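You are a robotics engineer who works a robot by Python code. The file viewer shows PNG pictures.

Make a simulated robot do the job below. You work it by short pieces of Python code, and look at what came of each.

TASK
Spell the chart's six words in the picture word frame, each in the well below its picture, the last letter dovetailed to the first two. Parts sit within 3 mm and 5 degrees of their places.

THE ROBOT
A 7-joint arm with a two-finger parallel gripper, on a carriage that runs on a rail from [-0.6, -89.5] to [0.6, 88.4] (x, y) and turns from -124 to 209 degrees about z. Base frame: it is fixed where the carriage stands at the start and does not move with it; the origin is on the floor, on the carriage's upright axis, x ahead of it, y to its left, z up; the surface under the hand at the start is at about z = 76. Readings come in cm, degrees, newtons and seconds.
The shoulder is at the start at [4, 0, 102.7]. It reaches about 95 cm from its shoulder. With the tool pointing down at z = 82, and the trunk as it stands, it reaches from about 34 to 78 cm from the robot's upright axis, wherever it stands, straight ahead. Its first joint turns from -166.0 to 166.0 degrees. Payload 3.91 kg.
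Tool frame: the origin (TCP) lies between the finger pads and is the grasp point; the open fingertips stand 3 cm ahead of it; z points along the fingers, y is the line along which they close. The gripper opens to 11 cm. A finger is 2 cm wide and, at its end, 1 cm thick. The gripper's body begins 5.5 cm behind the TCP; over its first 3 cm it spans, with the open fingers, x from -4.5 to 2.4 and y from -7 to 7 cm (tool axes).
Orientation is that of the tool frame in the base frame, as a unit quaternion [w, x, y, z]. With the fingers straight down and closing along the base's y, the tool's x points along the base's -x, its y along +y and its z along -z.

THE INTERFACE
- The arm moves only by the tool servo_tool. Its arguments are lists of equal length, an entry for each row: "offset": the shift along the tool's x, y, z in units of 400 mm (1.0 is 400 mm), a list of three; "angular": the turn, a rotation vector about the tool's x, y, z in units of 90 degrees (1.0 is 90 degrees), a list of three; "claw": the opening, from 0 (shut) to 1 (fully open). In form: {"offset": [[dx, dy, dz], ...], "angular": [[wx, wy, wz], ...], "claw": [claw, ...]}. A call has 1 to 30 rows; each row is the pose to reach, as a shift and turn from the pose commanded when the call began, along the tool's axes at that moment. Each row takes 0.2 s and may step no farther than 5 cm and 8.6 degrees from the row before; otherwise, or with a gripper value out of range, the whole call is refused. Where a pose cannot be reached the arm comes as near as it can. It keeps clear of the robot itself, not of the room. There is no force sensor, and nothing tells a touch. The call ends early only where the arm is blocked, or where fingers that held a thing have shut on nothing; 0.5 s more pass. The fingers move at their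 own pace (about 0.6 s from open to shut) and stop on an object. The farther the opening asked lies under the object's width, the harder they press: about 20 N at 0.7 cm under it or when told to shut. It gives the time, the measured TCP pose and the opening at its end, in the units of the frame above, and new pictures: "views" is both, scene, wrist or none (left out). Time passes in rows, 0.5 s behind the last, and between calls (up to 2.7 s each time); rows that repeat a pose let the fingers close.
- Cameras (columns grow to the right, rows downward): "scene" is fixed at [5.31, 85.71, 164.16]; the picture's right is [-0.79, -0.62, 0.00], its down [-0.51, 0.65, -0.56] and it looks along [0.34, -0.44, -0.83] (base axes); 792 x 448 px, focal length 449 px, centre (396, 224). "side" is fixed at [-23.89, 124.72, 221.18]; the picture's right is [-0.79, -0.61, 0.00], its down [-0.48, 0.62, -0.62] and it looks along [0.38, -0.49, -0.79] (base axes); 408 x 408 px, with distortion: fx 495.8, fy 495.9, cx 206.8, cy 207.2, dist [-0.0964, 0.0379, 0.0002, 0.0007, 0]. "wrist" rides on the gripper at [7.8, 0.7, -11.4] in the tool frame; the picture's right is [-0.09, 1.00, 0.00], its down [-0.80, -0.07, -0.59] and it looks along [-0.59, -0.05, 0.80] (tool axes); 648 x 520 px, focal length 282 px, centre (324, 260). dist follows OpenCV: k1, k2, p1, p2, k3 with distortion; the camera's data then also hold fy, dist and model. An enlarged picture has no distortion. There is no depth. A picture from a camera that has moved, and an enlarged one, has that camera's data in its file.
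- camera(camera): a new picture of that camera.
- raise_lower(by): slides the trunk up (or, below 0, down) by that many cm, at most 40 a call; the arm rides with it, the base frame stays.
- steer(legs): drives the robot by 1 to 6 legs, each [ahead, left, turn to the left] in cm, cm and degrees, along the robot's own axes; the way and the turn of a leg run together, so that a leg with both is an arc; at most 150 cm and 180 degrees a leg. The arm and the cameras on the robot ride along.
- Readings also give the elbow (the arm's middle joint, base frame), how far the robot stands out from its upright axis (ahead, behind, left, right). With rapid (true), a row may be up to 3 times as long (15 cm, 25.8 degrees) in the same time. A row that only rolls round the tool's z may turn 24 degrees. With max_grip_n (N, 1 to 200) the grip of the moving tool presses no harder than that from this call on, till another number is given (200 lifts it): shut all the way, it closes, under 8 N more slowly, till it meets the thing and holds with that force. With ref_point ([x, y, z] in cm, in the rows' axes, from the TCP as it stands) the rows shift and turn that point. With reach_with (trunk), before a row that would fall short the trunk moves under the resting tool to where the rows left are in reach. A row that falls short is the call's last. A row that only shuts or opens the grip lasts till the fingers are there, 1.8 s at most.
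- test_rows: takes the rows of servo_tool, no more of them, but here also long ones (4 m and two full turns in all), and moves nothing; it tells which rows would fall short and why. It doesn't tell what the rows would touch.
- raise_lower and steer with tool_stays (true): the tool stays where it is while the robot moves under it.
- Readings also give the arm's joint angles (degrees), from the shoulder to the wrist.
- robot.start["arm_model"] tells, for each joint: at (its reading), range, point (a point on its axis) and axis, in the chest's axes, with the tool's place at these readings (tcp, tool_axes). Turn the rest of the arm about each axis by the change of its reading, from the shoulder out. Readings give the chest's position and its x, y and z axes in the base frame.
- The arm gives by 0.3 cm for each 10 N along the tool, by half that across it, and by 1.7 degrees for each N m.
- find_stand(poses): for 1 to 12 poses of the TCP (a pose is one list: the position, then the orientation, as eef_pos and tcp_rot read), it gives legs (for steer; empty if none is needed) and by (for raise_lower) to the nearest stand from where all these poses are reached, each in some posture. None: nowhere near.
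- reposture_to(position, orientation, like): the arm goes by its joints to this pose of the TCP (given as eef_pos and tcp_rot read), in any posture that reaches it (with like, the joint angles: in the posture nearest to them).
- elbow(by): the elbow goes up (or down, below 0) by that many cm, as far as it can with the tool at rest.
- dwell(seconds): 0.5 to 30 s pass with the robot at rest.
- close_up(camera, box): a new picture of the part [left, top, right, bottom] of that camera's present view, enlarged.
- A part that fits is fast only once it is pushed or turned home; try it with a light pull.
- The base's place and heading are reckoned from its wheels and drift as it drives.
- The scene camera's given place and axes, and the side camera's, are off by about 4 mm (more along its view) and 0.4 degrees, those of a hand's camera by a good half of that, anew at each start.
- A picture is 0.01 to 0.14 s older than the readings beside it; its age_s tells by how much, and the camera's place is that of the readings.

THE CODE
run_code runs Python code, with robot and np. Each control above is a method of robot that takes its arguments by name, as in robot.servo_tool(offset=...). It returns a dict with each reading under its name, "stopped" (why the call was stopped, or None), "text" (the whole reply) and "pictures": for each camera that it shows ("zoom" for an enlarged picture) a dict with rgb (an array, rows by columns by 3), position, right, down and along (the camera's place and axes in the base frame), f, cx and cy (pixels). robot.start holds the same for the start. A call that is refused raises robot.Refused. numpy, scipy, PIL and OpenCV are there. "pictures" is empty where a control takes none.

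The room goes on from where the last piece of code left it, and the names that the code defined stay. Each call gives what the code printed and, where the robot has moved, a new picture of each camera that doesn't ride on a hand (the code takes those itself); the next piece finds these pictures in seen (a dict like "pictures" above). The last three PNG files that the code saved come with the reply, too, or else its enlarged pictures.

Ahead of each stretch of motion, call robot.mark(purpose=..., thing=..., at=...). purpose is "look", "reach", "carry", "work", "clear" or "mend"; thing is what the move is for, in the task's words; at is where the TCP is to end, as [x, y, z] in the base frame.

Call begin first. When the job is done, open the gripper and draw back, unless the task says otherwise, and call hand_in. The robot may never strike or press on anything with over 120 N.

Request:
begin()

```text
The code runs in /workdir/runs/start0.
t: 0.0
eef_pos: [48.7, 6.54, 102.43]
tcp_rot: [0.001, -0.001, 1.0, 0.001]
finger_gap: 11.01
joint angles: [-1.5, 13.8, 7.9, 108.2, -2.2, 58.1, 10.4]
elbow: [16.48, 0.81, 138.82]
trunk travel left (down, up): [-47.2, 11.8]
robot x, y, heading: [-0.28, 0.36, 0.0]
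stands out: [53.7, 20.9, 109.5, 110.6]
chest position: [-0.11, 0.0, 102.67]
chest axes: [[1.0, 0.0, 0.0], [0.0, 1.0, 0.0], [0.0, 0.0, 1.0]]
at 0 s; pictures: scene, side
```

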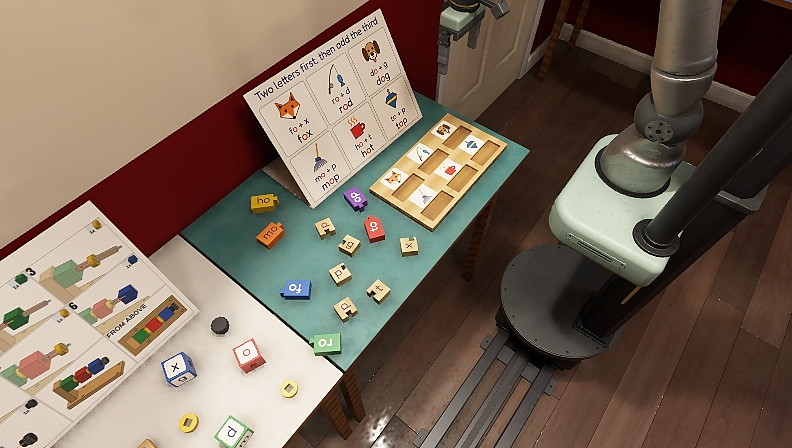

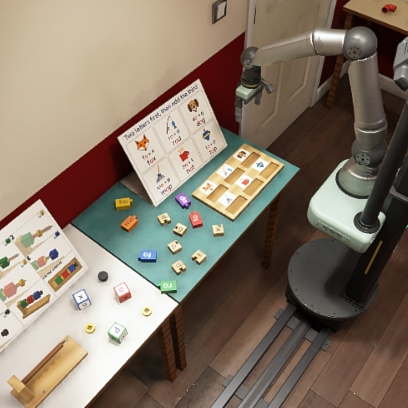

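```python
print(robot.start.keys())
print(robot.start['arm_model'])
from PIL import Image
import cv2
def save(pic,name):
    Image.fromarray(pic['rgb'] if isinstance(pic,dict) else pic).save(name)
r=robot.close_up(camera='scene',box=[235,170,435,370]); z1=r['pictures']['zoom']; save(z1,'a.png'); print(z1['rgb'].shape, {k:v for k,v in z1.items() if k!='rgb'})
r=robot.close_up(camera='scene',box=[360,100,520,240]); z2=r['pictures']['zoom']; save(z2,'b.png')
r=robot.camera(camera='wrist'); w0=r['pictures']['wrist']; save(w0,'c.png'); print({k:v for k,v in w0.items() if k!='rgb'})
print(r['text'])
```

```text
dict_keys(['stopped', 'text', 't', 'eef_pos', 'tcp_rot', 'finger_gap', 'joint angles', 'elbow', 'trunk travel left (down, up)', 'robot x, y, heading', 'stands out', 'chest position', 'chest axes', 'pictures', 'arm_model'])
{'at': [-1.48, 13.8, 7.95, 108.21, -2.24, 58.14, 10.39], 'range': [[-164.0, 164.0], [-84.0, 118.0], [-147.0, 147.0], [2.0, 147.0], [-164.0, 164.0], [-115.0, 115.0], [-172.0, 172.0]], 'point': [[4.0, 0.0, -16.0], [4.0, 0.0, 0.0], [6.72, 0.07, 11.07], [16.68, 0.85, 36.01], [28.29, 2.83, 33.14], [48.74, 6.58, 20.22], [48.75, 6.58, 13.22]], 'axis': [[0.0, 0.0, -1.0], [-0.0259, 0.9997, 0.0], [0.2384, 0.0062, 0.9711], [-0.1599, 0.9866, 0.033], [0.8354, 0.1531, -0.5279], [-0.1803, 0.9836, -0.0002], [0.0001, -0.0002, -1.0]], 'slides': [False, False, False, False, False, False, False], 'tcp': [48.75, 6.57, -0.28], 'tool_axes': [[-1.0, 0.0001, -0.0001], [0.0001, 1.0, -0.0002], [0.0001, -0.0002, -1.0]]}
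(448, 792, 3) {'position': array([  5.31,  85.71, 164.16]), 'right': array([-0.7862, -0.618 ,  0.    ]), 'down': array([-0.5139,  0.6538, -0.5554]), 'along': array([ 0.3432, -0.4366, -0.8316]), 'f': 1005.4, 'cx': 532.6, 'cy': 121.0, 'age_s': 0.054}
{'position': array([ 40.92,   7.23, 113.89]), 'right': array([ 8.800e-02,  9.961e-01, -6.000e-04]), 'down': array([ 0.8013, -0.0704,  0.5939]), 'along': array([ 0.5916, -0.0527, -0.8045]), 'f': 281.9, 'cx': 324.0, 'cy': 260.0, 'age_s': 0.023}
taken
at 0 s; pictures: a.png, b.png, c.png
```

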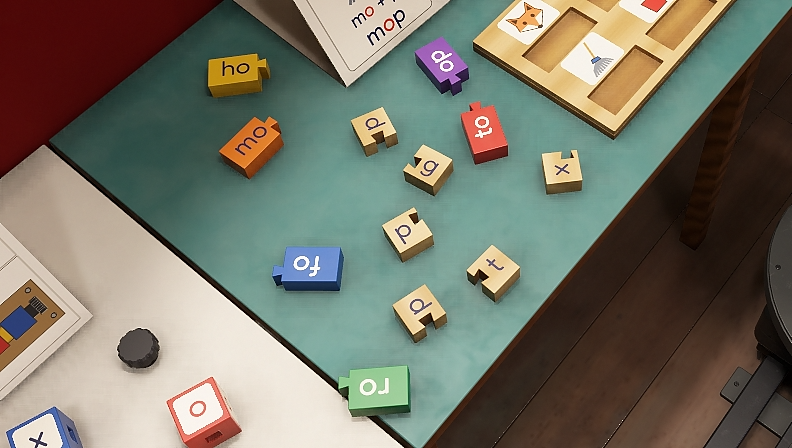

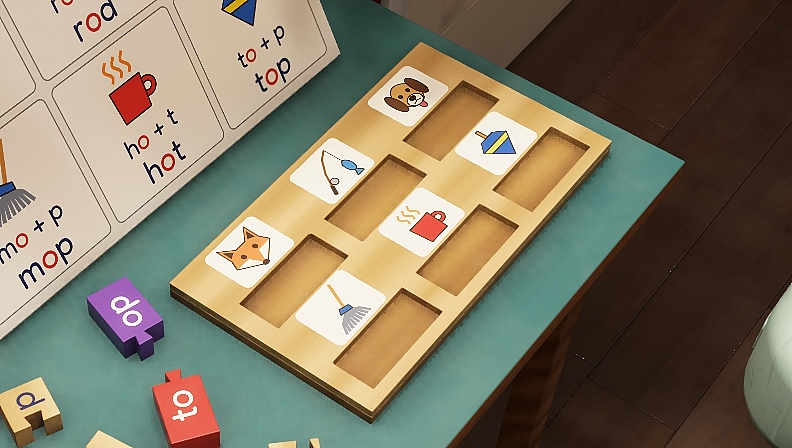

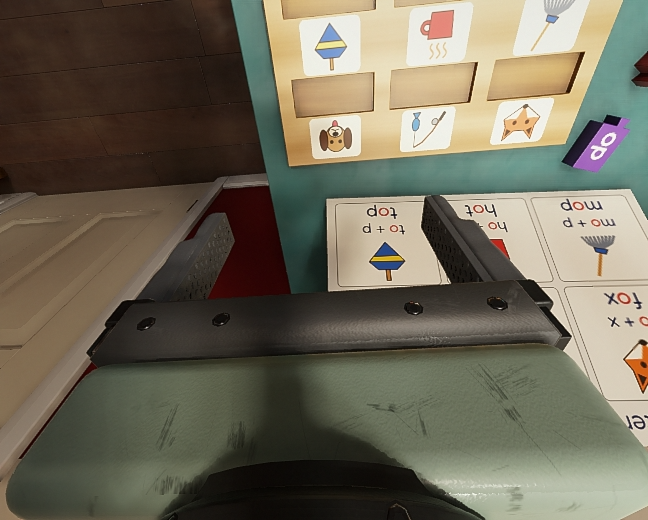

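```python
def zoom(cam,cx,cy,w,h=None):
    if h is None: h=w*448/792 if cam=='scene' else (w if cam=='side' else w*520/648)
    r=robot.close_up(camera=cam,box=[cx-w/2,cy-h/2,cx+w/2,cy+h/2]); return r['pictures']['zoom']
za=zoom('scene',350,232,132); save(za,'a.png')
zb=zoom('scene',345,292,132); save(zb,'b.png')
zc=zoom('scene',335,110,260,200); save(zc,'c.png')
for z in (za,zb,zc): print(z['rgb'].shape,z['f'],z['cx'],z['cy'])
```

```text
(448, 792, 3) 2693.0 672.0 176.0
(448, 792, 3) 2693.0 702.0 -184.0
(448, 792, 3) 1005.4 532.6 479.4
at 0 s; pictures: a.png, b.png, c.png
```

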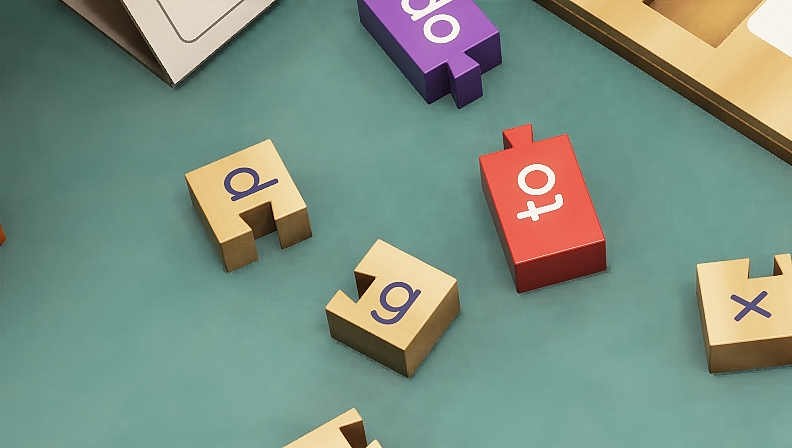

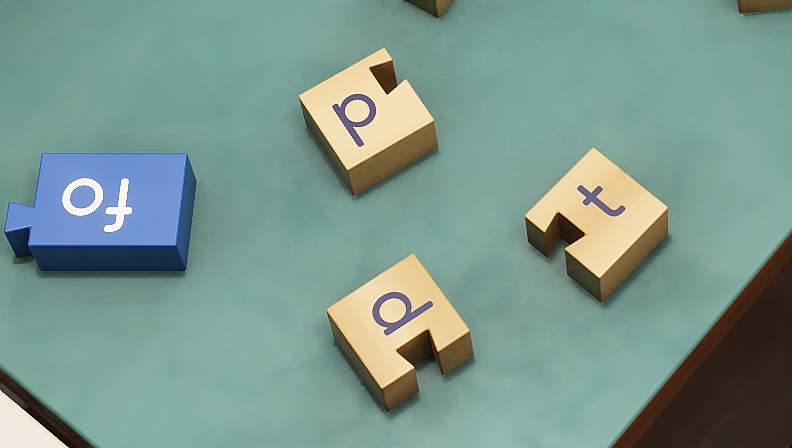

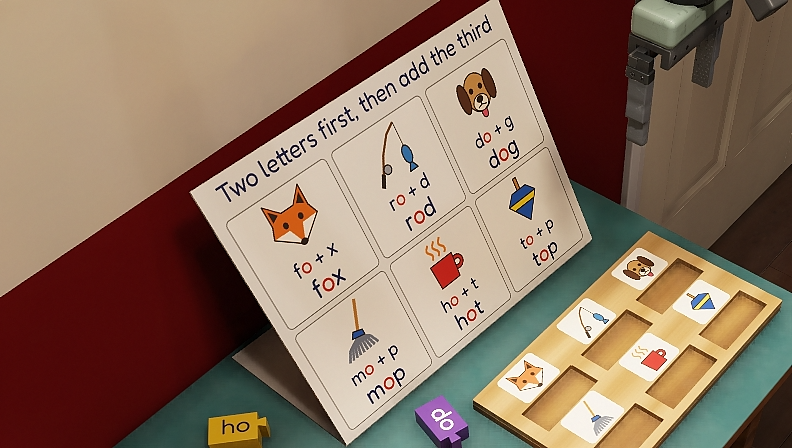

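```python
def Rc(p): return np.array([p['right'],p['down'],p['along']],float)
def ray(p,u,v):
    d=np.array([(u-p['cx'])/p['f'],(v-p['cy'])/p['f'],1.0])@Rc(p); return d/np.linalg.norm(d)
def hit(p,u,v,z):
    d=ray(p,u,v); o=np.array(p['position']); return o+d*(z-o[2])/d[2]
def proj(p,X):
    c=(np.asarray(X,float)-np.array(p['position']))@Rc(p).T
    return np.stack([p['cx']+p['f']*c[...,0]/c[...,2],p['cy']+p['f']*c[...,1]/c[...,2]],-1)
def mosaic(cam,l,t,nx,ny):
    W,H={'scene':(792,448),'side':(408,408),'wrist':(648,520)}[cam]
    w,h=W/6,H/6
    rows=[];first=None
    for j in range(ny):
        row=[]
        for i in range(nx):
            z=robot.close_up(camera=cam,box=[l+i*w,t+j*h,l+(i+1)*w,t+(j+1)*h])['pictures']['zoom']
            if first is None: first=dict(z)
            print(i,j,z['f'],z['cx']+i*W,z['cy']+j*H,end=' | ')
            row.append(z['rgb'])
        rows.append(np.hstack(row))
    first['rgb']=np.vstack(rows); return first
S0=mosaic('scene',240,90,3,4)
def topdown(p,z,x0,x1,y0,y1,s=20):
    # image: right = -y, up = +x
    ys=y1-(np.arange(int((y1-y0)*s))+.5)/s; xs=x1-(np.arange(int((x1-x0)*s))+.5)/s
    Y,X=np.meshgrid(ys,xs)
    uv=proj(p,np.stack([X,Y,np.full_like(X,z)],-1)).astype(np.float32)-0.5
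    return cv2.remap(p['rgb'],uv[...,0],uv[...,1],cv2.INTER_CUBIC)
save(topdown(S0,77.5,30,80,-5,65,20),'a.png')
save(S0['rgb'][:, :1800],'b.png')
zs=zoom('side',190,220,170); save(zs,'c.png'); print({k:v for k,v in zs.items() if k!='rgb'})
```

```text
0 0 2691.8 935.8 803.6 | 1 0 2691.8 936.1 803.6 | 2 0 2691.8 936.5 803.6 | 0 1 2693.0 936.0 804.0 | 1 1 2693.0 936.0 804.0 | 2 1 2693.0 936.0 804.0 | 0 2 2691.8 935.8 804.2 | 1 2 2691.8 936.1 804.2 | 2 2 2691.8 936.5 804.2 | 0 3 2691.8 935.8 804.2 | 1 3 2691.8 936.1 804.2 | 2 3 2691.8 936.5 804.2 | {'position': array([-23.89, 124.72, 221.18]), 'right': array([-0.7917, -0.611 ,  0.    ]), 'down': array([-0.4798,  0.6218, -0.619 ]), 'along': array([ 0.3782, -0.49  , -0.7854]), 'f': 1181.5, 'cx': 244.5, 'cy': 173.0, 'age_s': 0.086}
at 0 s; pictures: a.png, b.png, c.png
```

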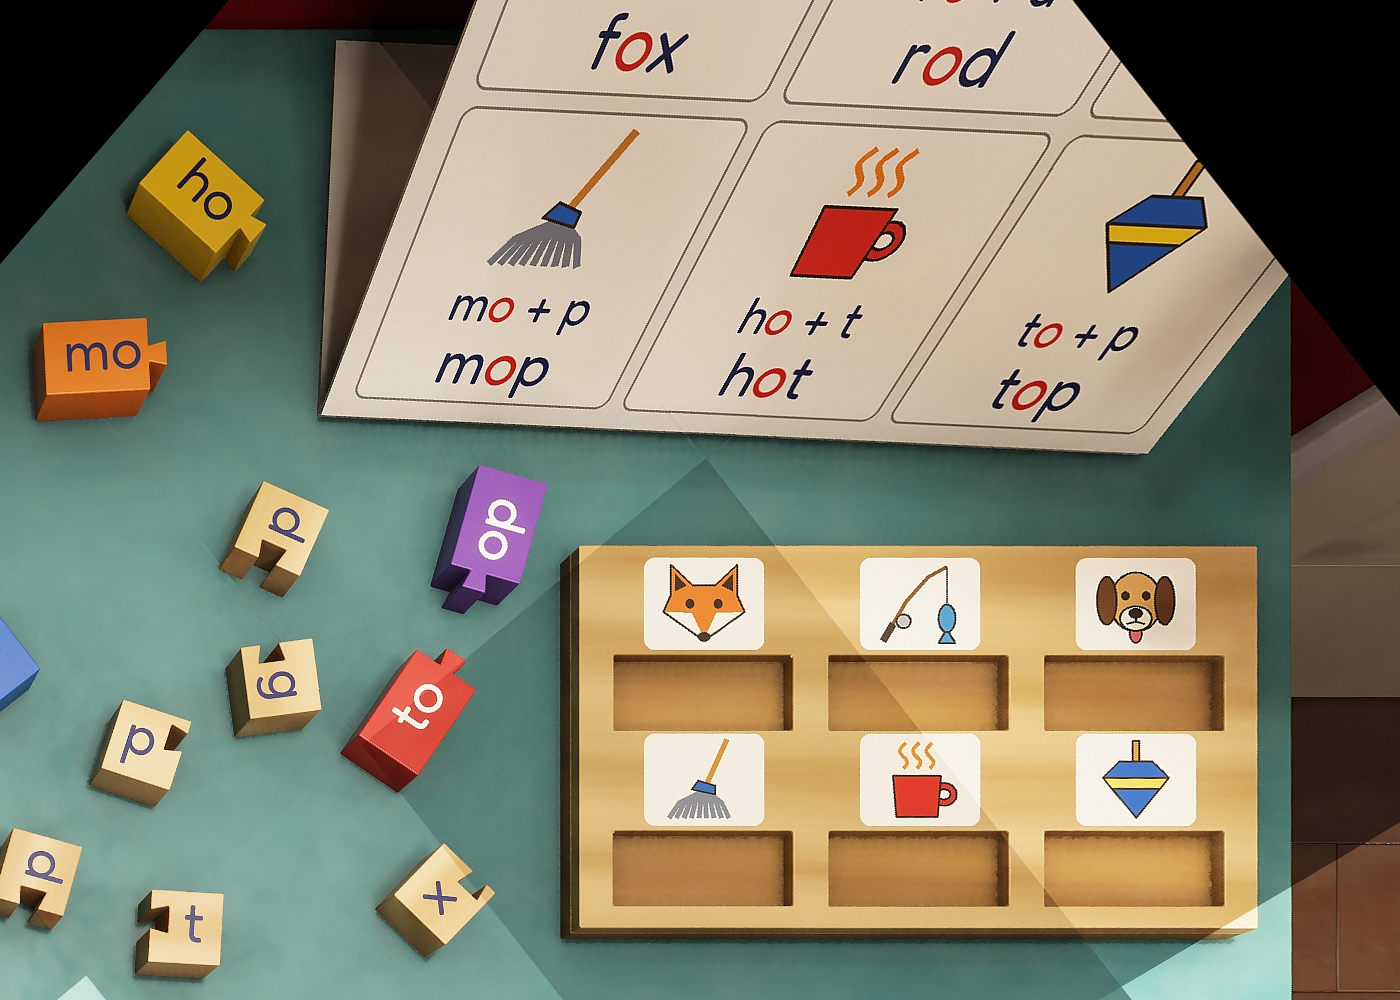

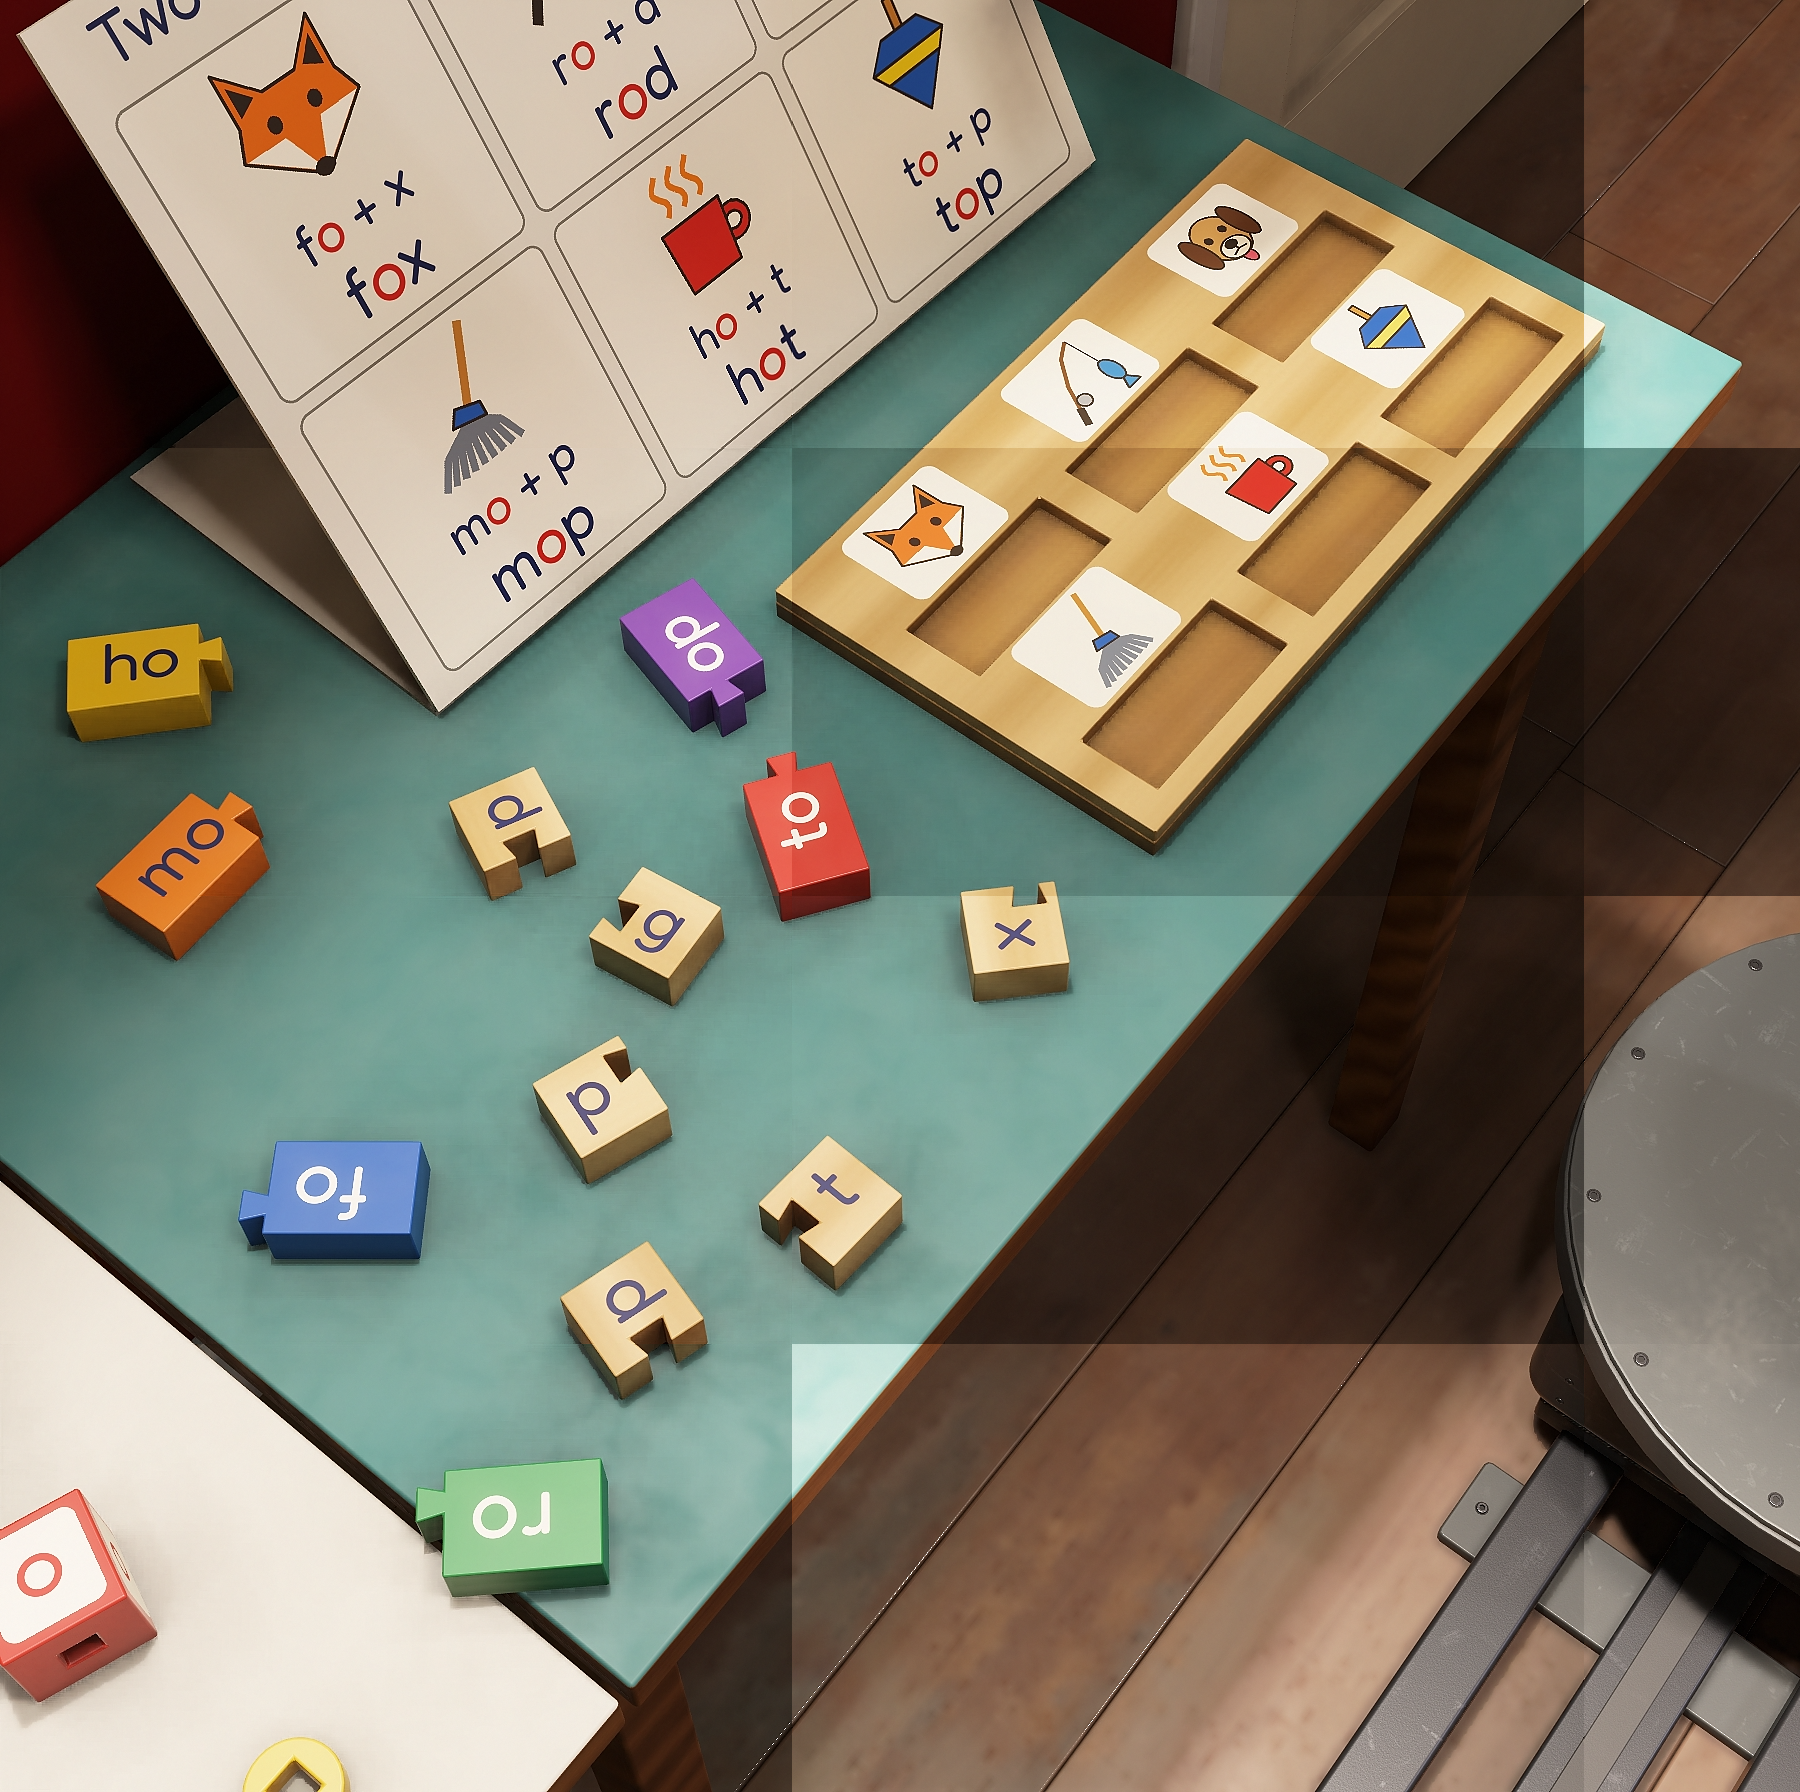

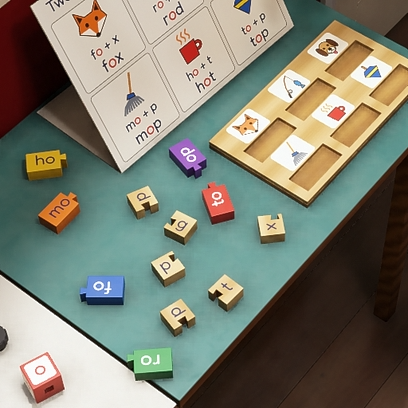

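```python
def mosaic(cam,l,t,nx,ny,k=6,verbose=False):
    W,H={'scene':(792,448),'side':(408,408),'wrist':(648,520)}[cam]
    w,h=W/k,H/k
    tiles=[]
    for j in range(ny):
        for i in range(nx):
            z=robot.close_up(camera=cam,box=[l+i*w,t+j*h,l+(i+1)*w,t+(j+1)*h])['pictures']['zoom']
            if verbose: print(i,j,z['rgb'].shape,z['f'],z['cx']+i*W,z['cy']+j*H,end=' | ')
            tiles.append((i,j,z))
    first=dict(tiles[0][2])
    first['rgb']=np.vstack([np.hstack([z['rgb'] for i,jj,z in tiles if jj==j]) for j in range(ny)])
    first['f']=np.mean([z['f'] for i,j,z in tiles]); first['cx']=np.mean([z['cx']+i*W for i,j,z in tiles]); first['cy']=np.mean([z['cy']+j*H for i,j,z in tiles])
    first['seams']=(W,H)
    return first
import time
t0=time.time()
W0=mosaic('wrist',0,0,4,3,k=4,verbose=True); print(time.time()-t0)
save(W0['rgb'][:900,1000:],'a.png'); save(W0['rgb'][700:1400,400:2300],'b.png')
D0=mosaic('side',100,136,3,3,verbose=True); save(D0,'c.png')
r=robot.camera(camera='wrist'); print(r.keys())
```

```text
0 0 (520, 648, 3) 1127.5 1296.0 1040.0 | 1 0 (520, 648, 3) 1127.5 1296.0 1040.0 | 2 0 (520, 648, 3) 1127.5 1296.0 1040.0 | 3 0 (520, 648, 3) 1127.5 1296.0 1040.0 | 0 1 (520, 648, 3) 1127.5 1296.0 1040.0 | 1 1 (520, 648, 3) 1127.5 1296.0 1040.0 | 2 1 (520, 648, 3) 1127.5 1296.0 1040.0 | 3 1 (520, 648, 3) 1127.5 1296.0 1040.0 | 0 2 (520, 648, 3) 1127.5 1296.0 1040.0 | 1 2 (520, 648, 3) 1127.5 1296.0 1040.0 | 2 2 (520, 648, 3) 1127.5 1296.0 1040.0 | 3 2 (520, 648, 3) 1127.5 1296.0 1040.0 | 6.995567798614502
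0 0 (408, 408, 3) 2944.5 638.5 426.3 | 1 0 (408, 408, 3) 2966.2 640.7 426.9 | 2 0 (408, 408, 3) 2951.6 642.1 426.4 | 0 1 (408, 408, 3) 2944.5 638.5 427.8 | 1 1 (408, 408, 3) 2966.2 640.7 427.2 | 2 1 (408, 408, 3) 2955.3 641.9 427.4 | 0 2 (408, 408, 3) 2915.9 636.0 434.0 | 1 2 (408, 408, 3) 2937.3 640.7 431.2 | 2 2 (408, 408, 3) 2923.0 644.3 433.2 | dict_keys(['stopped', 'text', 'taken', 'pictures'])
at 0 s; pictures: a.png, b.png, c.png
```

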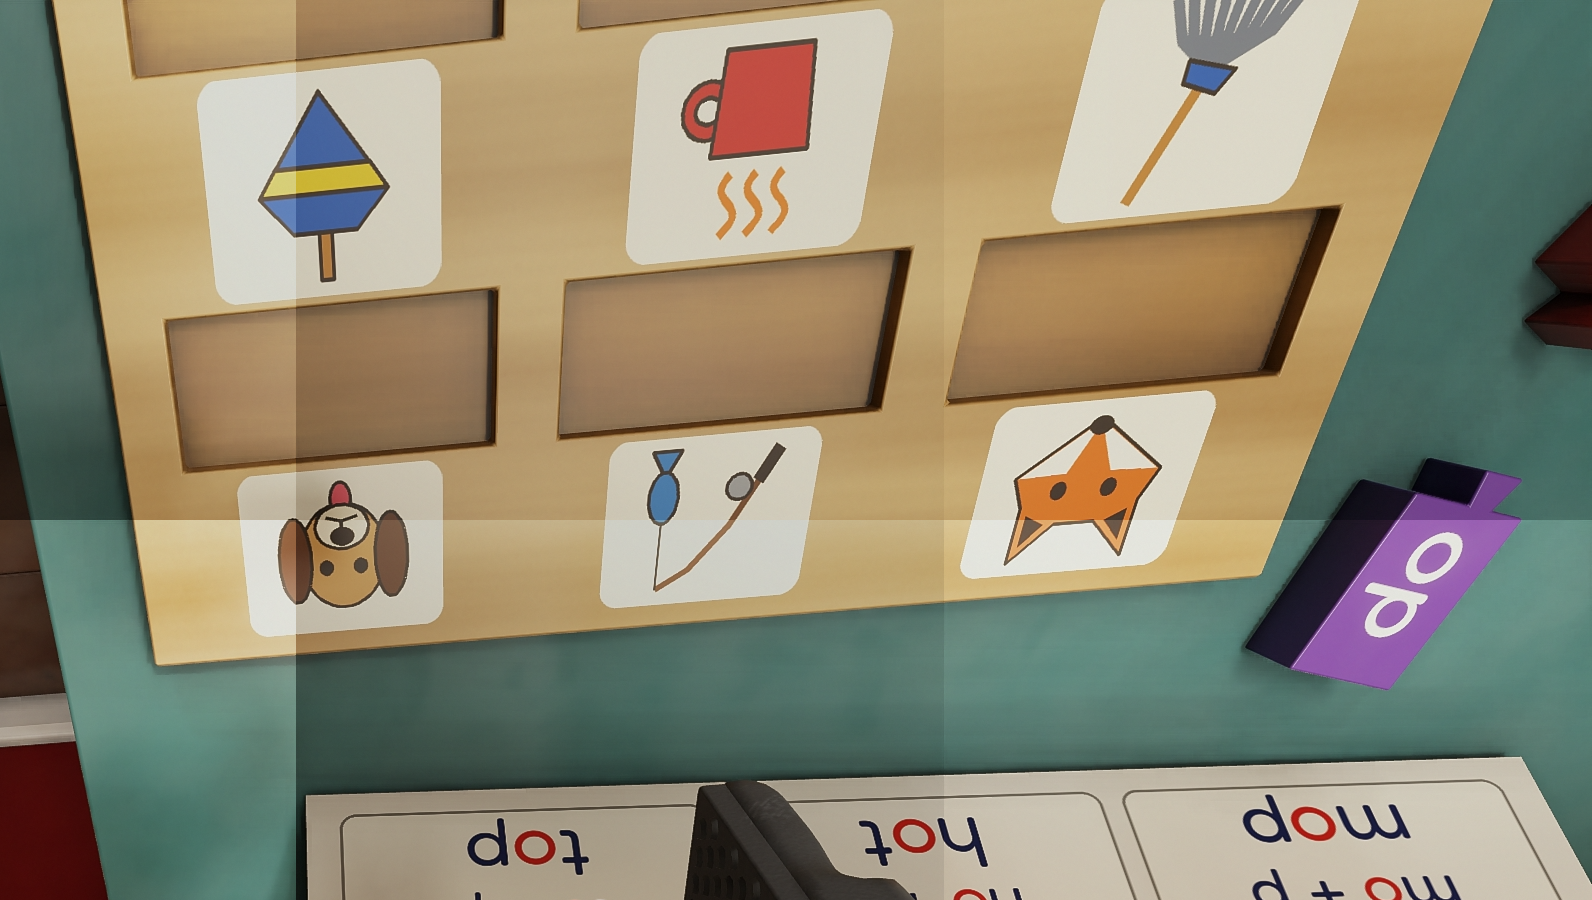

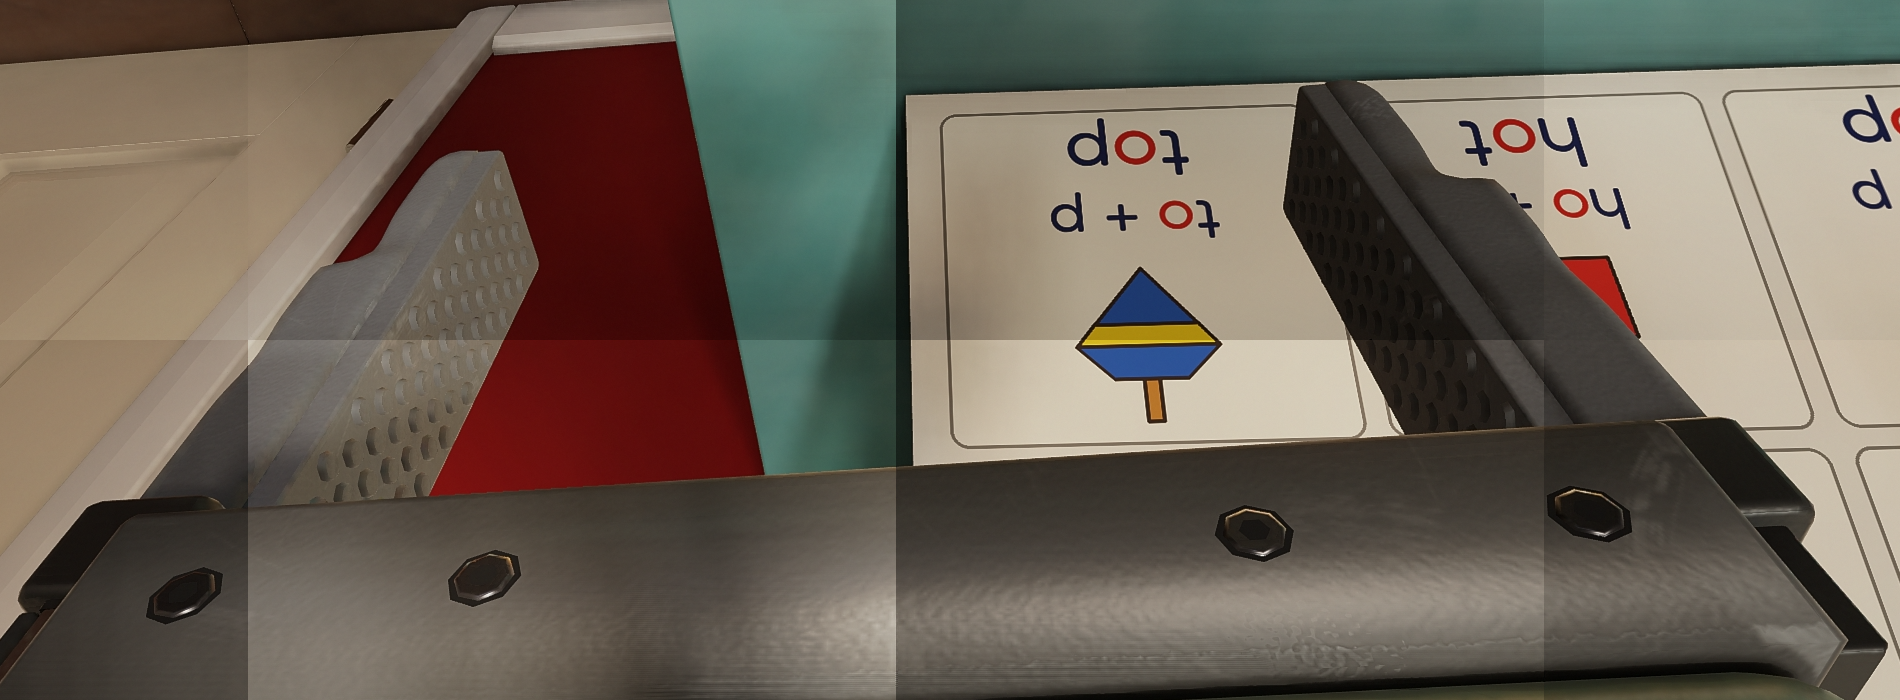

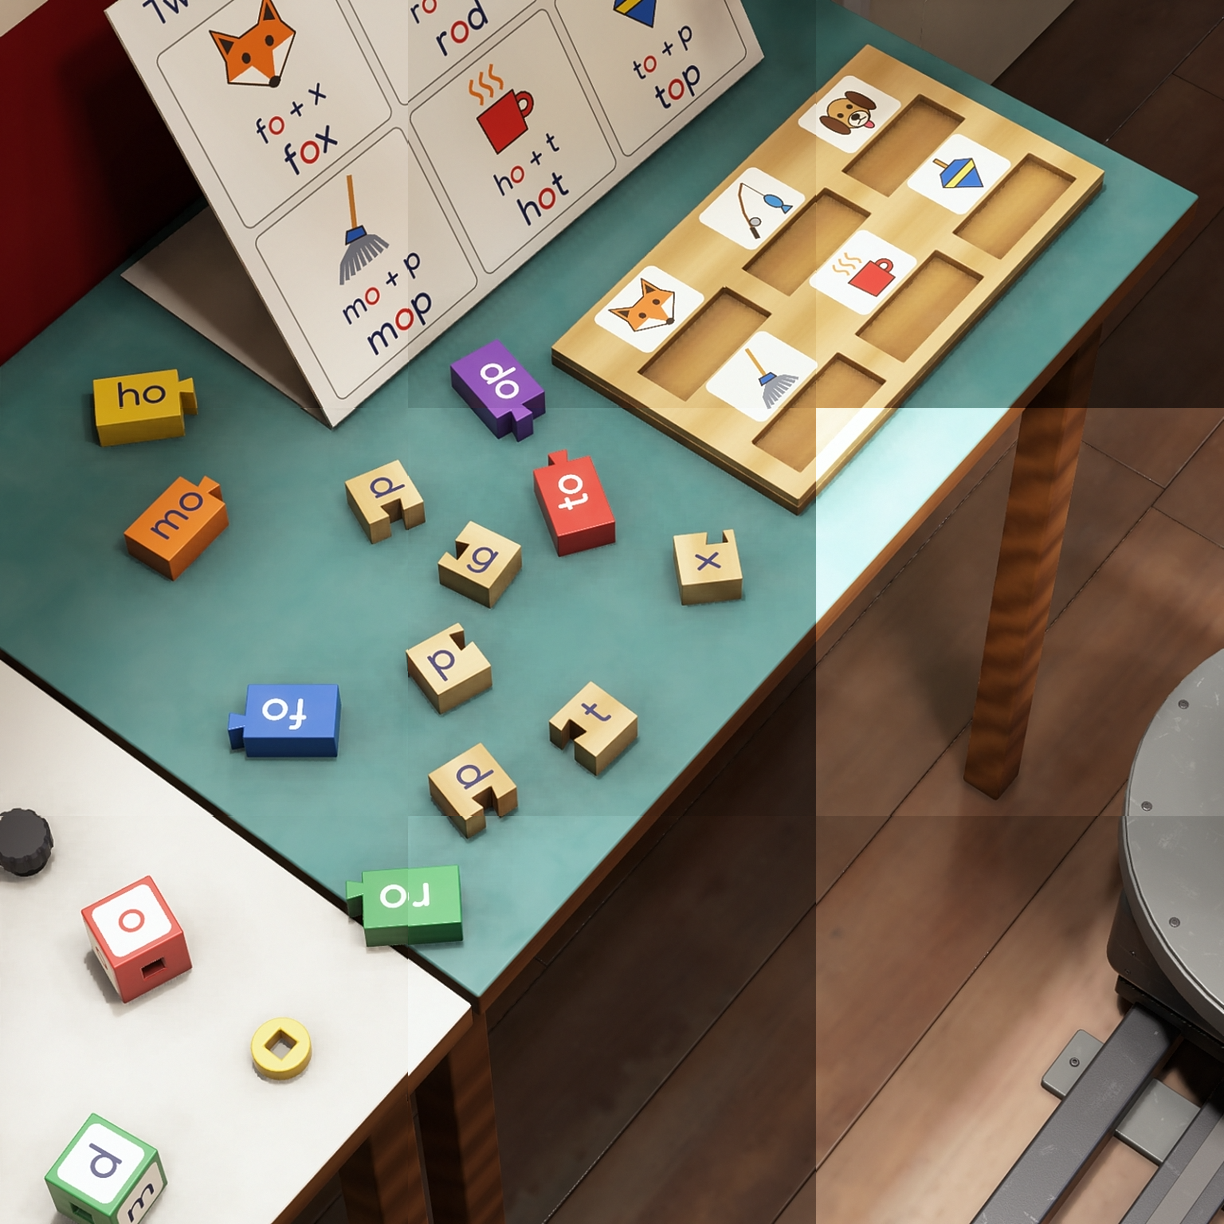

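```python
from scipy.spatial.transform import Rotation as Rot
from scipy.optimize import least_squares
def q2R(q): return Rot.from_quat([q[1],q[2],q[3],q[0]]).as_matrix()
def R2q(R):
    q=Rot.from_matrix(R).as_quat(); return [q[3],q[0],q[1],q[2]]
st=robot.start
print(st['eef_pos'],st['tcp_rot'])
Rt0=q2R(st['tcp_rot']); pt0=np.array(st['eef_pos'])
camT_p=Rt0.T@(np.array(W0['position'])-pt0); camT_R=Rc(W0)@Rt0
print(camT_p,camT_R)
def corr(p,d):
    # d: translation (cm) and rotation (rad) in the camera's own axes
    q=dict(p); R=Rc(p); U,_,Vt=np.linalg.svd(R); R=U@Vt
    q['position']=np.array(p['position'])+np.array(d[:3])@R
    R2=Rot.from_rotvec(d[3:6]).as_matrix().T@R
    q['right'],q['down'],q['along']=R2; return q
sw={'dog':[(1394,246),(1283,362),(1212,323),(1325,210)],'rod':[(1258,386),(1139,512),(1065,471),(1187,348)],'fox':[(1111,540),(980,676),(906,632),(1039,498)],
'top':[(1564,335),(1454,457),(1381,417),(1490,297)],'hot':[(1431,483),(1313,616),(1238,572),(1357,443)],'mop':[(1287,644),(1159,789),(1082,741),(1212,599)]}
ww={'dog':[(165,319),(499,287),(496,446),(183,473)],'rod':[(565,280),(914,246),(882,410),(557,440)],'fox':[(982,239),(1343,204),(1280,375),(945,405)]}
def tri(obs):
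    A=np.zeros((3,3));b=np.zeros(3)
    for p,u,v in obs:
        d=ray(p,u,v);M=np.eye(3)-np.outer(d,d);A+=M;b+=M@np.array(p['position'])
    X=np.linalg.solve(A,b); return X,[np.round(proj(p,X)-[u,v],1) for p,u,v in obs]
np.set_printoptions(precision=3,suppress=True,linewidth=160)
for k in ww:
    for a,b in zip(sw[k],ww[k]): print(k,*tri([(S0,*a),(W0,b[0]+1000,b[1])]))
for y in(-5.5,5.5):
    for x in (1,-1): print(proj(W0,pt0+Rt0@[x,y,3])-[400,700])
```

```text
[48.7, 6.54, 102.43] [0.001, -0.001, 1.0, 0.001]
[  7.75564741   0.72846976 -11.47411718] [[-0.08998865  0.99591864  0.00277001]
 [-0.80234512 -0.07081731 -0.59243757]
 [-0.58988174 -0.05549156  0.80557329]]
dog [43.311  3.54  77.343] [array([6.4, 1.2]), array([ 5.8, 11. ])]
dog [43.315 12.585 77.392] [array([4.7, 1.5]), array([2.8, 8.6])]
dog [47.142 12.559 77.313] [array([3.6, 1.6]), array([1.9, 6.2])]
dog [47.143  3.412 77.137] [array([5.2, 1.7]), array([4. , 8.4])]
rod [43.355 14.373 77.346] [array([5.6, 1.9]), array([ 3.1, 10.3])]
rod [43.305 23.44  77.496] [array([3.2, 1.5]), array([0.9, 6.3])]
rod [47.138 23.48  77.378] [array([2.8, 1.5]), array([0.8, 5. ])]
rod [47.187 14.349 77.178] [array([4.1, 1.9]), array([1.9, 7.1])]
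fox [43.356 25.274 77.354] [array([4.1, 1.9]), array([1., 8.])]
fox [43.347 34.29  77.509] [array([2.7, 1.5]), array([0.1, 5.4])]
fox [47.157 34.347 77.418] [array([1.2, 0.8]), array([0.1, 2.4])]
fox [47.17  25.279 77.28 ] [array([2.5, 1.4]), array([0.6, 4.5])]
[504.315 148.666]
[543.045 267.185]
[1291.872   83.966]
[1275.923  211.463]
at 0 s; pictures: none, as the robot has not moved
```

```python
from scipy.ndimage import map_coordinates, gaussian_filter
# corners: local (-u,+v),(+u,+v),(+u,-v),(-u,-v)
sc={'ho':[(68,634),(198,623),(199,699),(68,712)],'mo':[(96,885),(191,793),(252,841),(163,933)],'do':[(694,578),(764,658),(688,700),(621,617)],
'to':[(779,893),(743,784),(833,761),(870,869)],'fo':[(414,1233),(265,1233),(276,1141),(421,1141)],'ro':[(603,1562),(444,1577),(445,1470),(601,1458)],
'p1':[(483,870),(449,802),(534,767),(570,835)],'g':[(644,867),(722,907),(670,977),(590,936)],'x':[(1054,881),(1069,961),(972,973),(960,892)],
'd':[(668,1108),(581,1158),(533,1084),(619,1036)],'t':[(759,1205),(828,1135),(902,1196),(833,1267)],'p2':[(615,1379),(560,1298),(648,1241),(705,1319)]}
P0={}
for k,c in sc.items():
    X=np.array([hit(S0,*a,78.1) for a in c])[:,:2]
    u=(X[1]+X[2]-X[0]-X[3])/2; v=(X[0]+X[1]-X[2]-X[3])/2
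    yaw=np.degrees(np.arctan2(u[1]-v[0],u[0]+v[1]))
    P0[k]=np.array([*X.mean(0),yaw]); print(k,P0[k],np.linalg.norm(u).round(2),np.linalg.norm(v).round(2))
def localview(p,pose,z,hu=4,hv=3,s=60):
    us=-hu+(np.arange(int(2*hu*s))+.5)/s; vs=hv-(np.arange(int(2*hv*s))+.5)/s
    U,V=np.meshgrid(us,vs); a=np.radians(pose[2])
    X=np.stack([pose[0]+U*np.cos(a)-V*np.sin(a),pose[1]+U*np.sin(a)+V*np.cos(a),np.full_like(U,z)],-1)
    uv=proj(p,X).astype(np.float32)-.5
    return cv2.remap(p['rgb'],uv[...,0],uv[...,1],cv2.INTER_CUBIC)
ks=list(sc)
save(np.vstack([np.hstack([localview(S0,P0[k],78.1) for k in ks[i*3:i*3+3]]) for i in range(4)]),'a.png')
print(tri([(S0,694,578),(W0,2291,668)]),tri([(S0,621,617),(W0,2389,690)]),tri([(S0,764,658),(W0,2417,493)]),tri([(S0,766,689),(W0,2362,479)]))
print('chart',tri([(S0,440,712),(W0,2522,757)]),tri([(S0,1096,160),(W0,1306,795)]))
```

```text
ho [  69.986   55.11  -133.872] 5.13 3.87
mo [ 61.813  60.429 -87.756] 5.01 3.5
do [ 53.468  40.291 163.717] 5.05 3.53
to [ 44.088  44.4   -34.602] 5.19 3.6
fo [47.171 66.077 38.94 ] 5.16 3.55
ro [34.121 70.862 43.245] 5.13 3.54
p1 [ 53.266  51.157 -24.646] 3.51 3.54
g [  45.76    51.133 -172.246] 3.53 3.53
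x [ 35.137  43.06  135.799] 3.53 3.61
d [42.492 57.87  71.716] 3.56 3.52
t [ 33.407  55.93  -93.247] 3.58 3.54
p2 [ 36.162  63.255 -15.764] 3.58 3.61
(array([55.506, 37.805, 77.876]), [array([0.3, 0.4]), array([-0. ,  0.7])]) (array([56.476, 41.183, 77.953]), [array([0. , 0.2]), array([-0. ,  0.2])]) (array([50.529, 39.201, 77.963]), [array([1.3, 1.1]), array([-0. ,  2.5])]) (array([50.545, 39.21 , 75.85 ]), [array([1.6, 1.3]), array([0. , 2.9])])
chart (array([59.986, 48.426, 76.355]), [array([-1. , -0.7]), array([-0.1, -1.4])]) (array([58.17 ,  6.086, 75.763]), [array([2.7, 2.1]), array([1.1, 4.3])])
at 0 s; pictures: a.png
```

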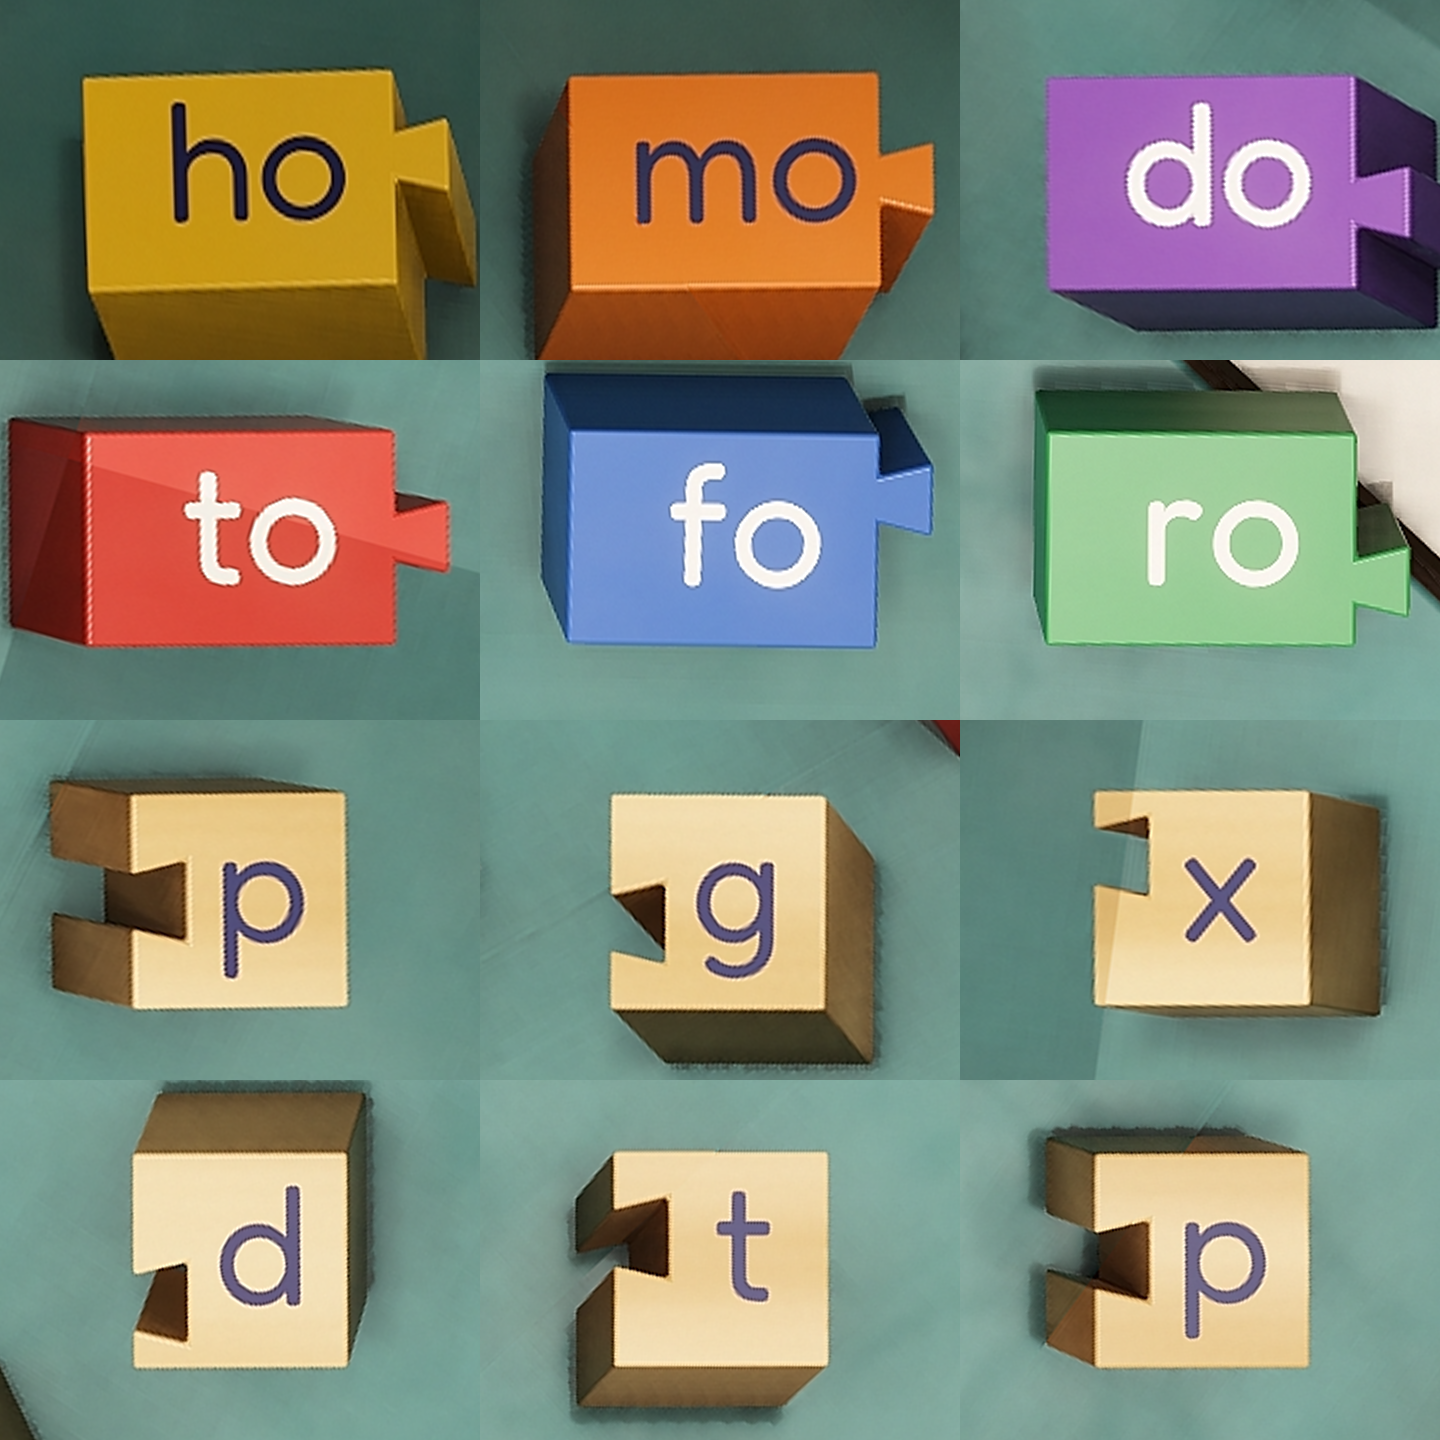

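```python
P0['ho']=np.array([69.99,55.11,-132.9])
d=ray(S0,18,36); o=np.array(S0['position'])
for y in (48.4,47.9,47.4): print('chart top-left',o+d*(y-o[1])/d[1])
print('base plate rear',hit(S0,131,478,76.1))
zs=zoom('side',255,78,90); save(zs,'a.png')
zc=zoom('scene',470,40,140); save(zc,'b.png')
def Rtool(psi,tilt=0):
    a=np.radians(psi); x=np.array([np.cos(a),np.sin(a),0]); z=np.array([0,0,-1.]); R=np.column_stack([x,np.cross(z,x),z])
    return R@Rot.from_rotvec([0,np.radians(tilt),0]).as_matrix()
poses=[[70,55.1,80]+R2q(Rtool(47)),[61.8,60.4,80]+R2q(Rtool(92)),[34.1,70.9,80]+R2q(Rtool(223)),[35.1,43,80]+R2q(Rtool(136)),[36.4,31.6,80.5]+R2q(Rtool(90)),[36.4,27,86]+R2q(Rtool(90)),[45.2,5.4,80.5]+R2q(Rtool(270)),[70,55.1,86]+R2q(Rtool(47))]
print(robot.find_stand(poses=[[float(v) for v in p] for p in poses])['text'])
# body corners from wrist view
def toolray(u,v): return np.array([(u-324)/281.9,(v-260)/281.9,1])@camT_R
for u,v in [(130,303),(516,281),(120,301),(534,280)]:
    d=toolray(u,v); print(camT_p+d*(-5.5-camT_p[2])/d[2])
for u,v in [(97,368),(555,345),(7,490),(640,455)]:
    d=toolray(u,v); print(camT_p+d*(2.4-camT_p[0])/d[0],camT_p+d*(3.2-camT_p[0])/d[0])
```

```text
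chart top-left [ 73.882  48.4   103.242]
chart top-left [ 74.801  47.9   102.426]
chart top-left [ 75.72  47.4  101.61]
base plate rear [79.086 47.589 76.1  ]
legs: [[0.33, 45.27, 0.0]]
by: 0.0
[ 2.309 -5.567 -5.5  ]
[ 2.192  5.562 -5.5  ]
[ 2.414 -5.821 -5.5  ]
[ 2.185  6.045 -5.5  ]
[ 2.4   -5.015 -7.732] [ 3.2   -4.157 -8.291]
[ 2.4    5.101 -7.753] [ 3.2    4.447 -8.309]
[ 2.4   -5.048 -9.979] [  3.2    -4.185 -10.203]
[ 2.4    5.079 -9.759] [  3.2     4.429 -10.015]
at 0 s; pictures: scene, side, a.png, b.png
```

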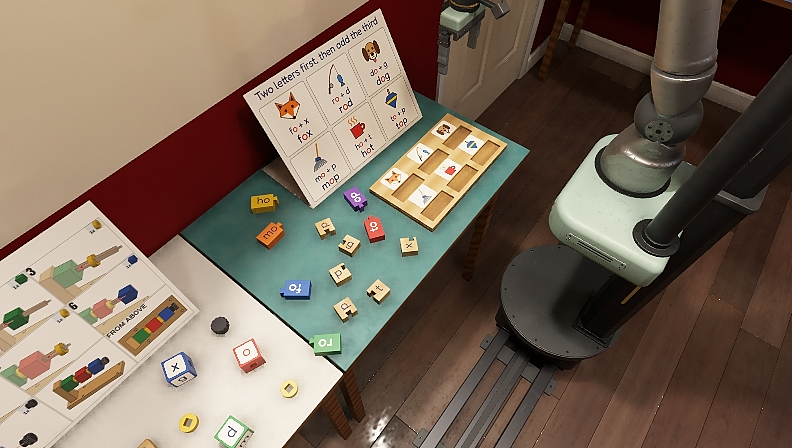

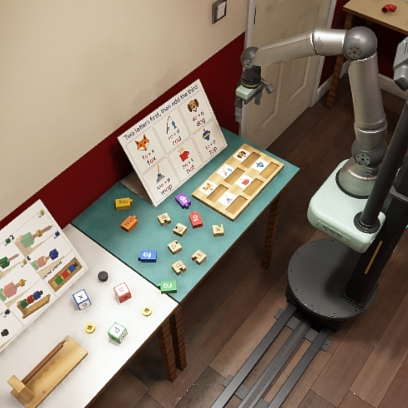

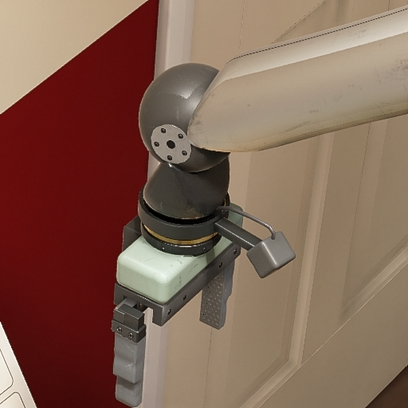

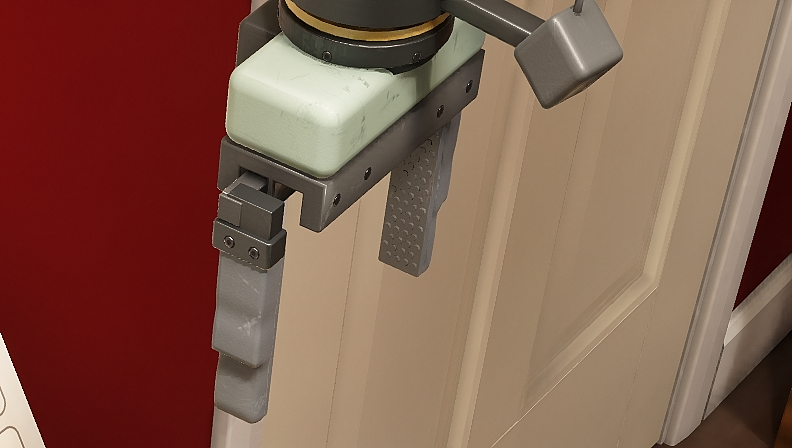

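```python
robot.mark(purpose='reach',thing="two-letter piece 'fo'",at=[48.9,48.5,102.4])
r=robot.steer(legs=[[0.3,42,0]]); print(r['text'])
last=r
W1=mosaic('wrist',0,0,4,2,k=4); save(cv2.resize(W1['rgb'],None,fx=.6,fy=.6,interpolation=cv2.INTER_AREA),'a.png')
print({k:v for k,v in W1.items() if k!='rgb'})
```

```text
t: 2.8
eef_pos: [49.03, 47.6, 102.48]
tcp_rot: [0.001, 0.0, 1.0, 0.001]
finger_gap: 11.01
joint angles: [-1.5, 13.8, 7.9, 108.2, -2.2, 58.1, 10.4]
elbow: [17.3, 41.9, 138.72]
trunk travel left (down, up): [-47.2, 11.8]
robot x, y, heading: [0.37, 40.98, -0.4]
stands out: [53.7, 20.9, 68.4, 151.7]
chest position: [0.38, 41.09, 102.82]
chest axes: [[1.0, -0.0016, 0.0], [0.0016, 1.0, -0.0001], [0.0, 0.0001, 1.0]]
{'position': array([ 41.17,  48.41, 113.92]), 'right': array([ 0.091,  0.996, -0.002]), 'down': array([ 0.801, -0.072,  0.595]), 'along': array([ 0.592, -0.056, -0.804]), 'f': np.float64(1127.5), 'cx': np.float64(1296.0), 'cy': np.float64(1040.0), 'age_s': 0.03, 'seams': (648, 520)}
at 3 s; pictures: scene, side, a.png
```

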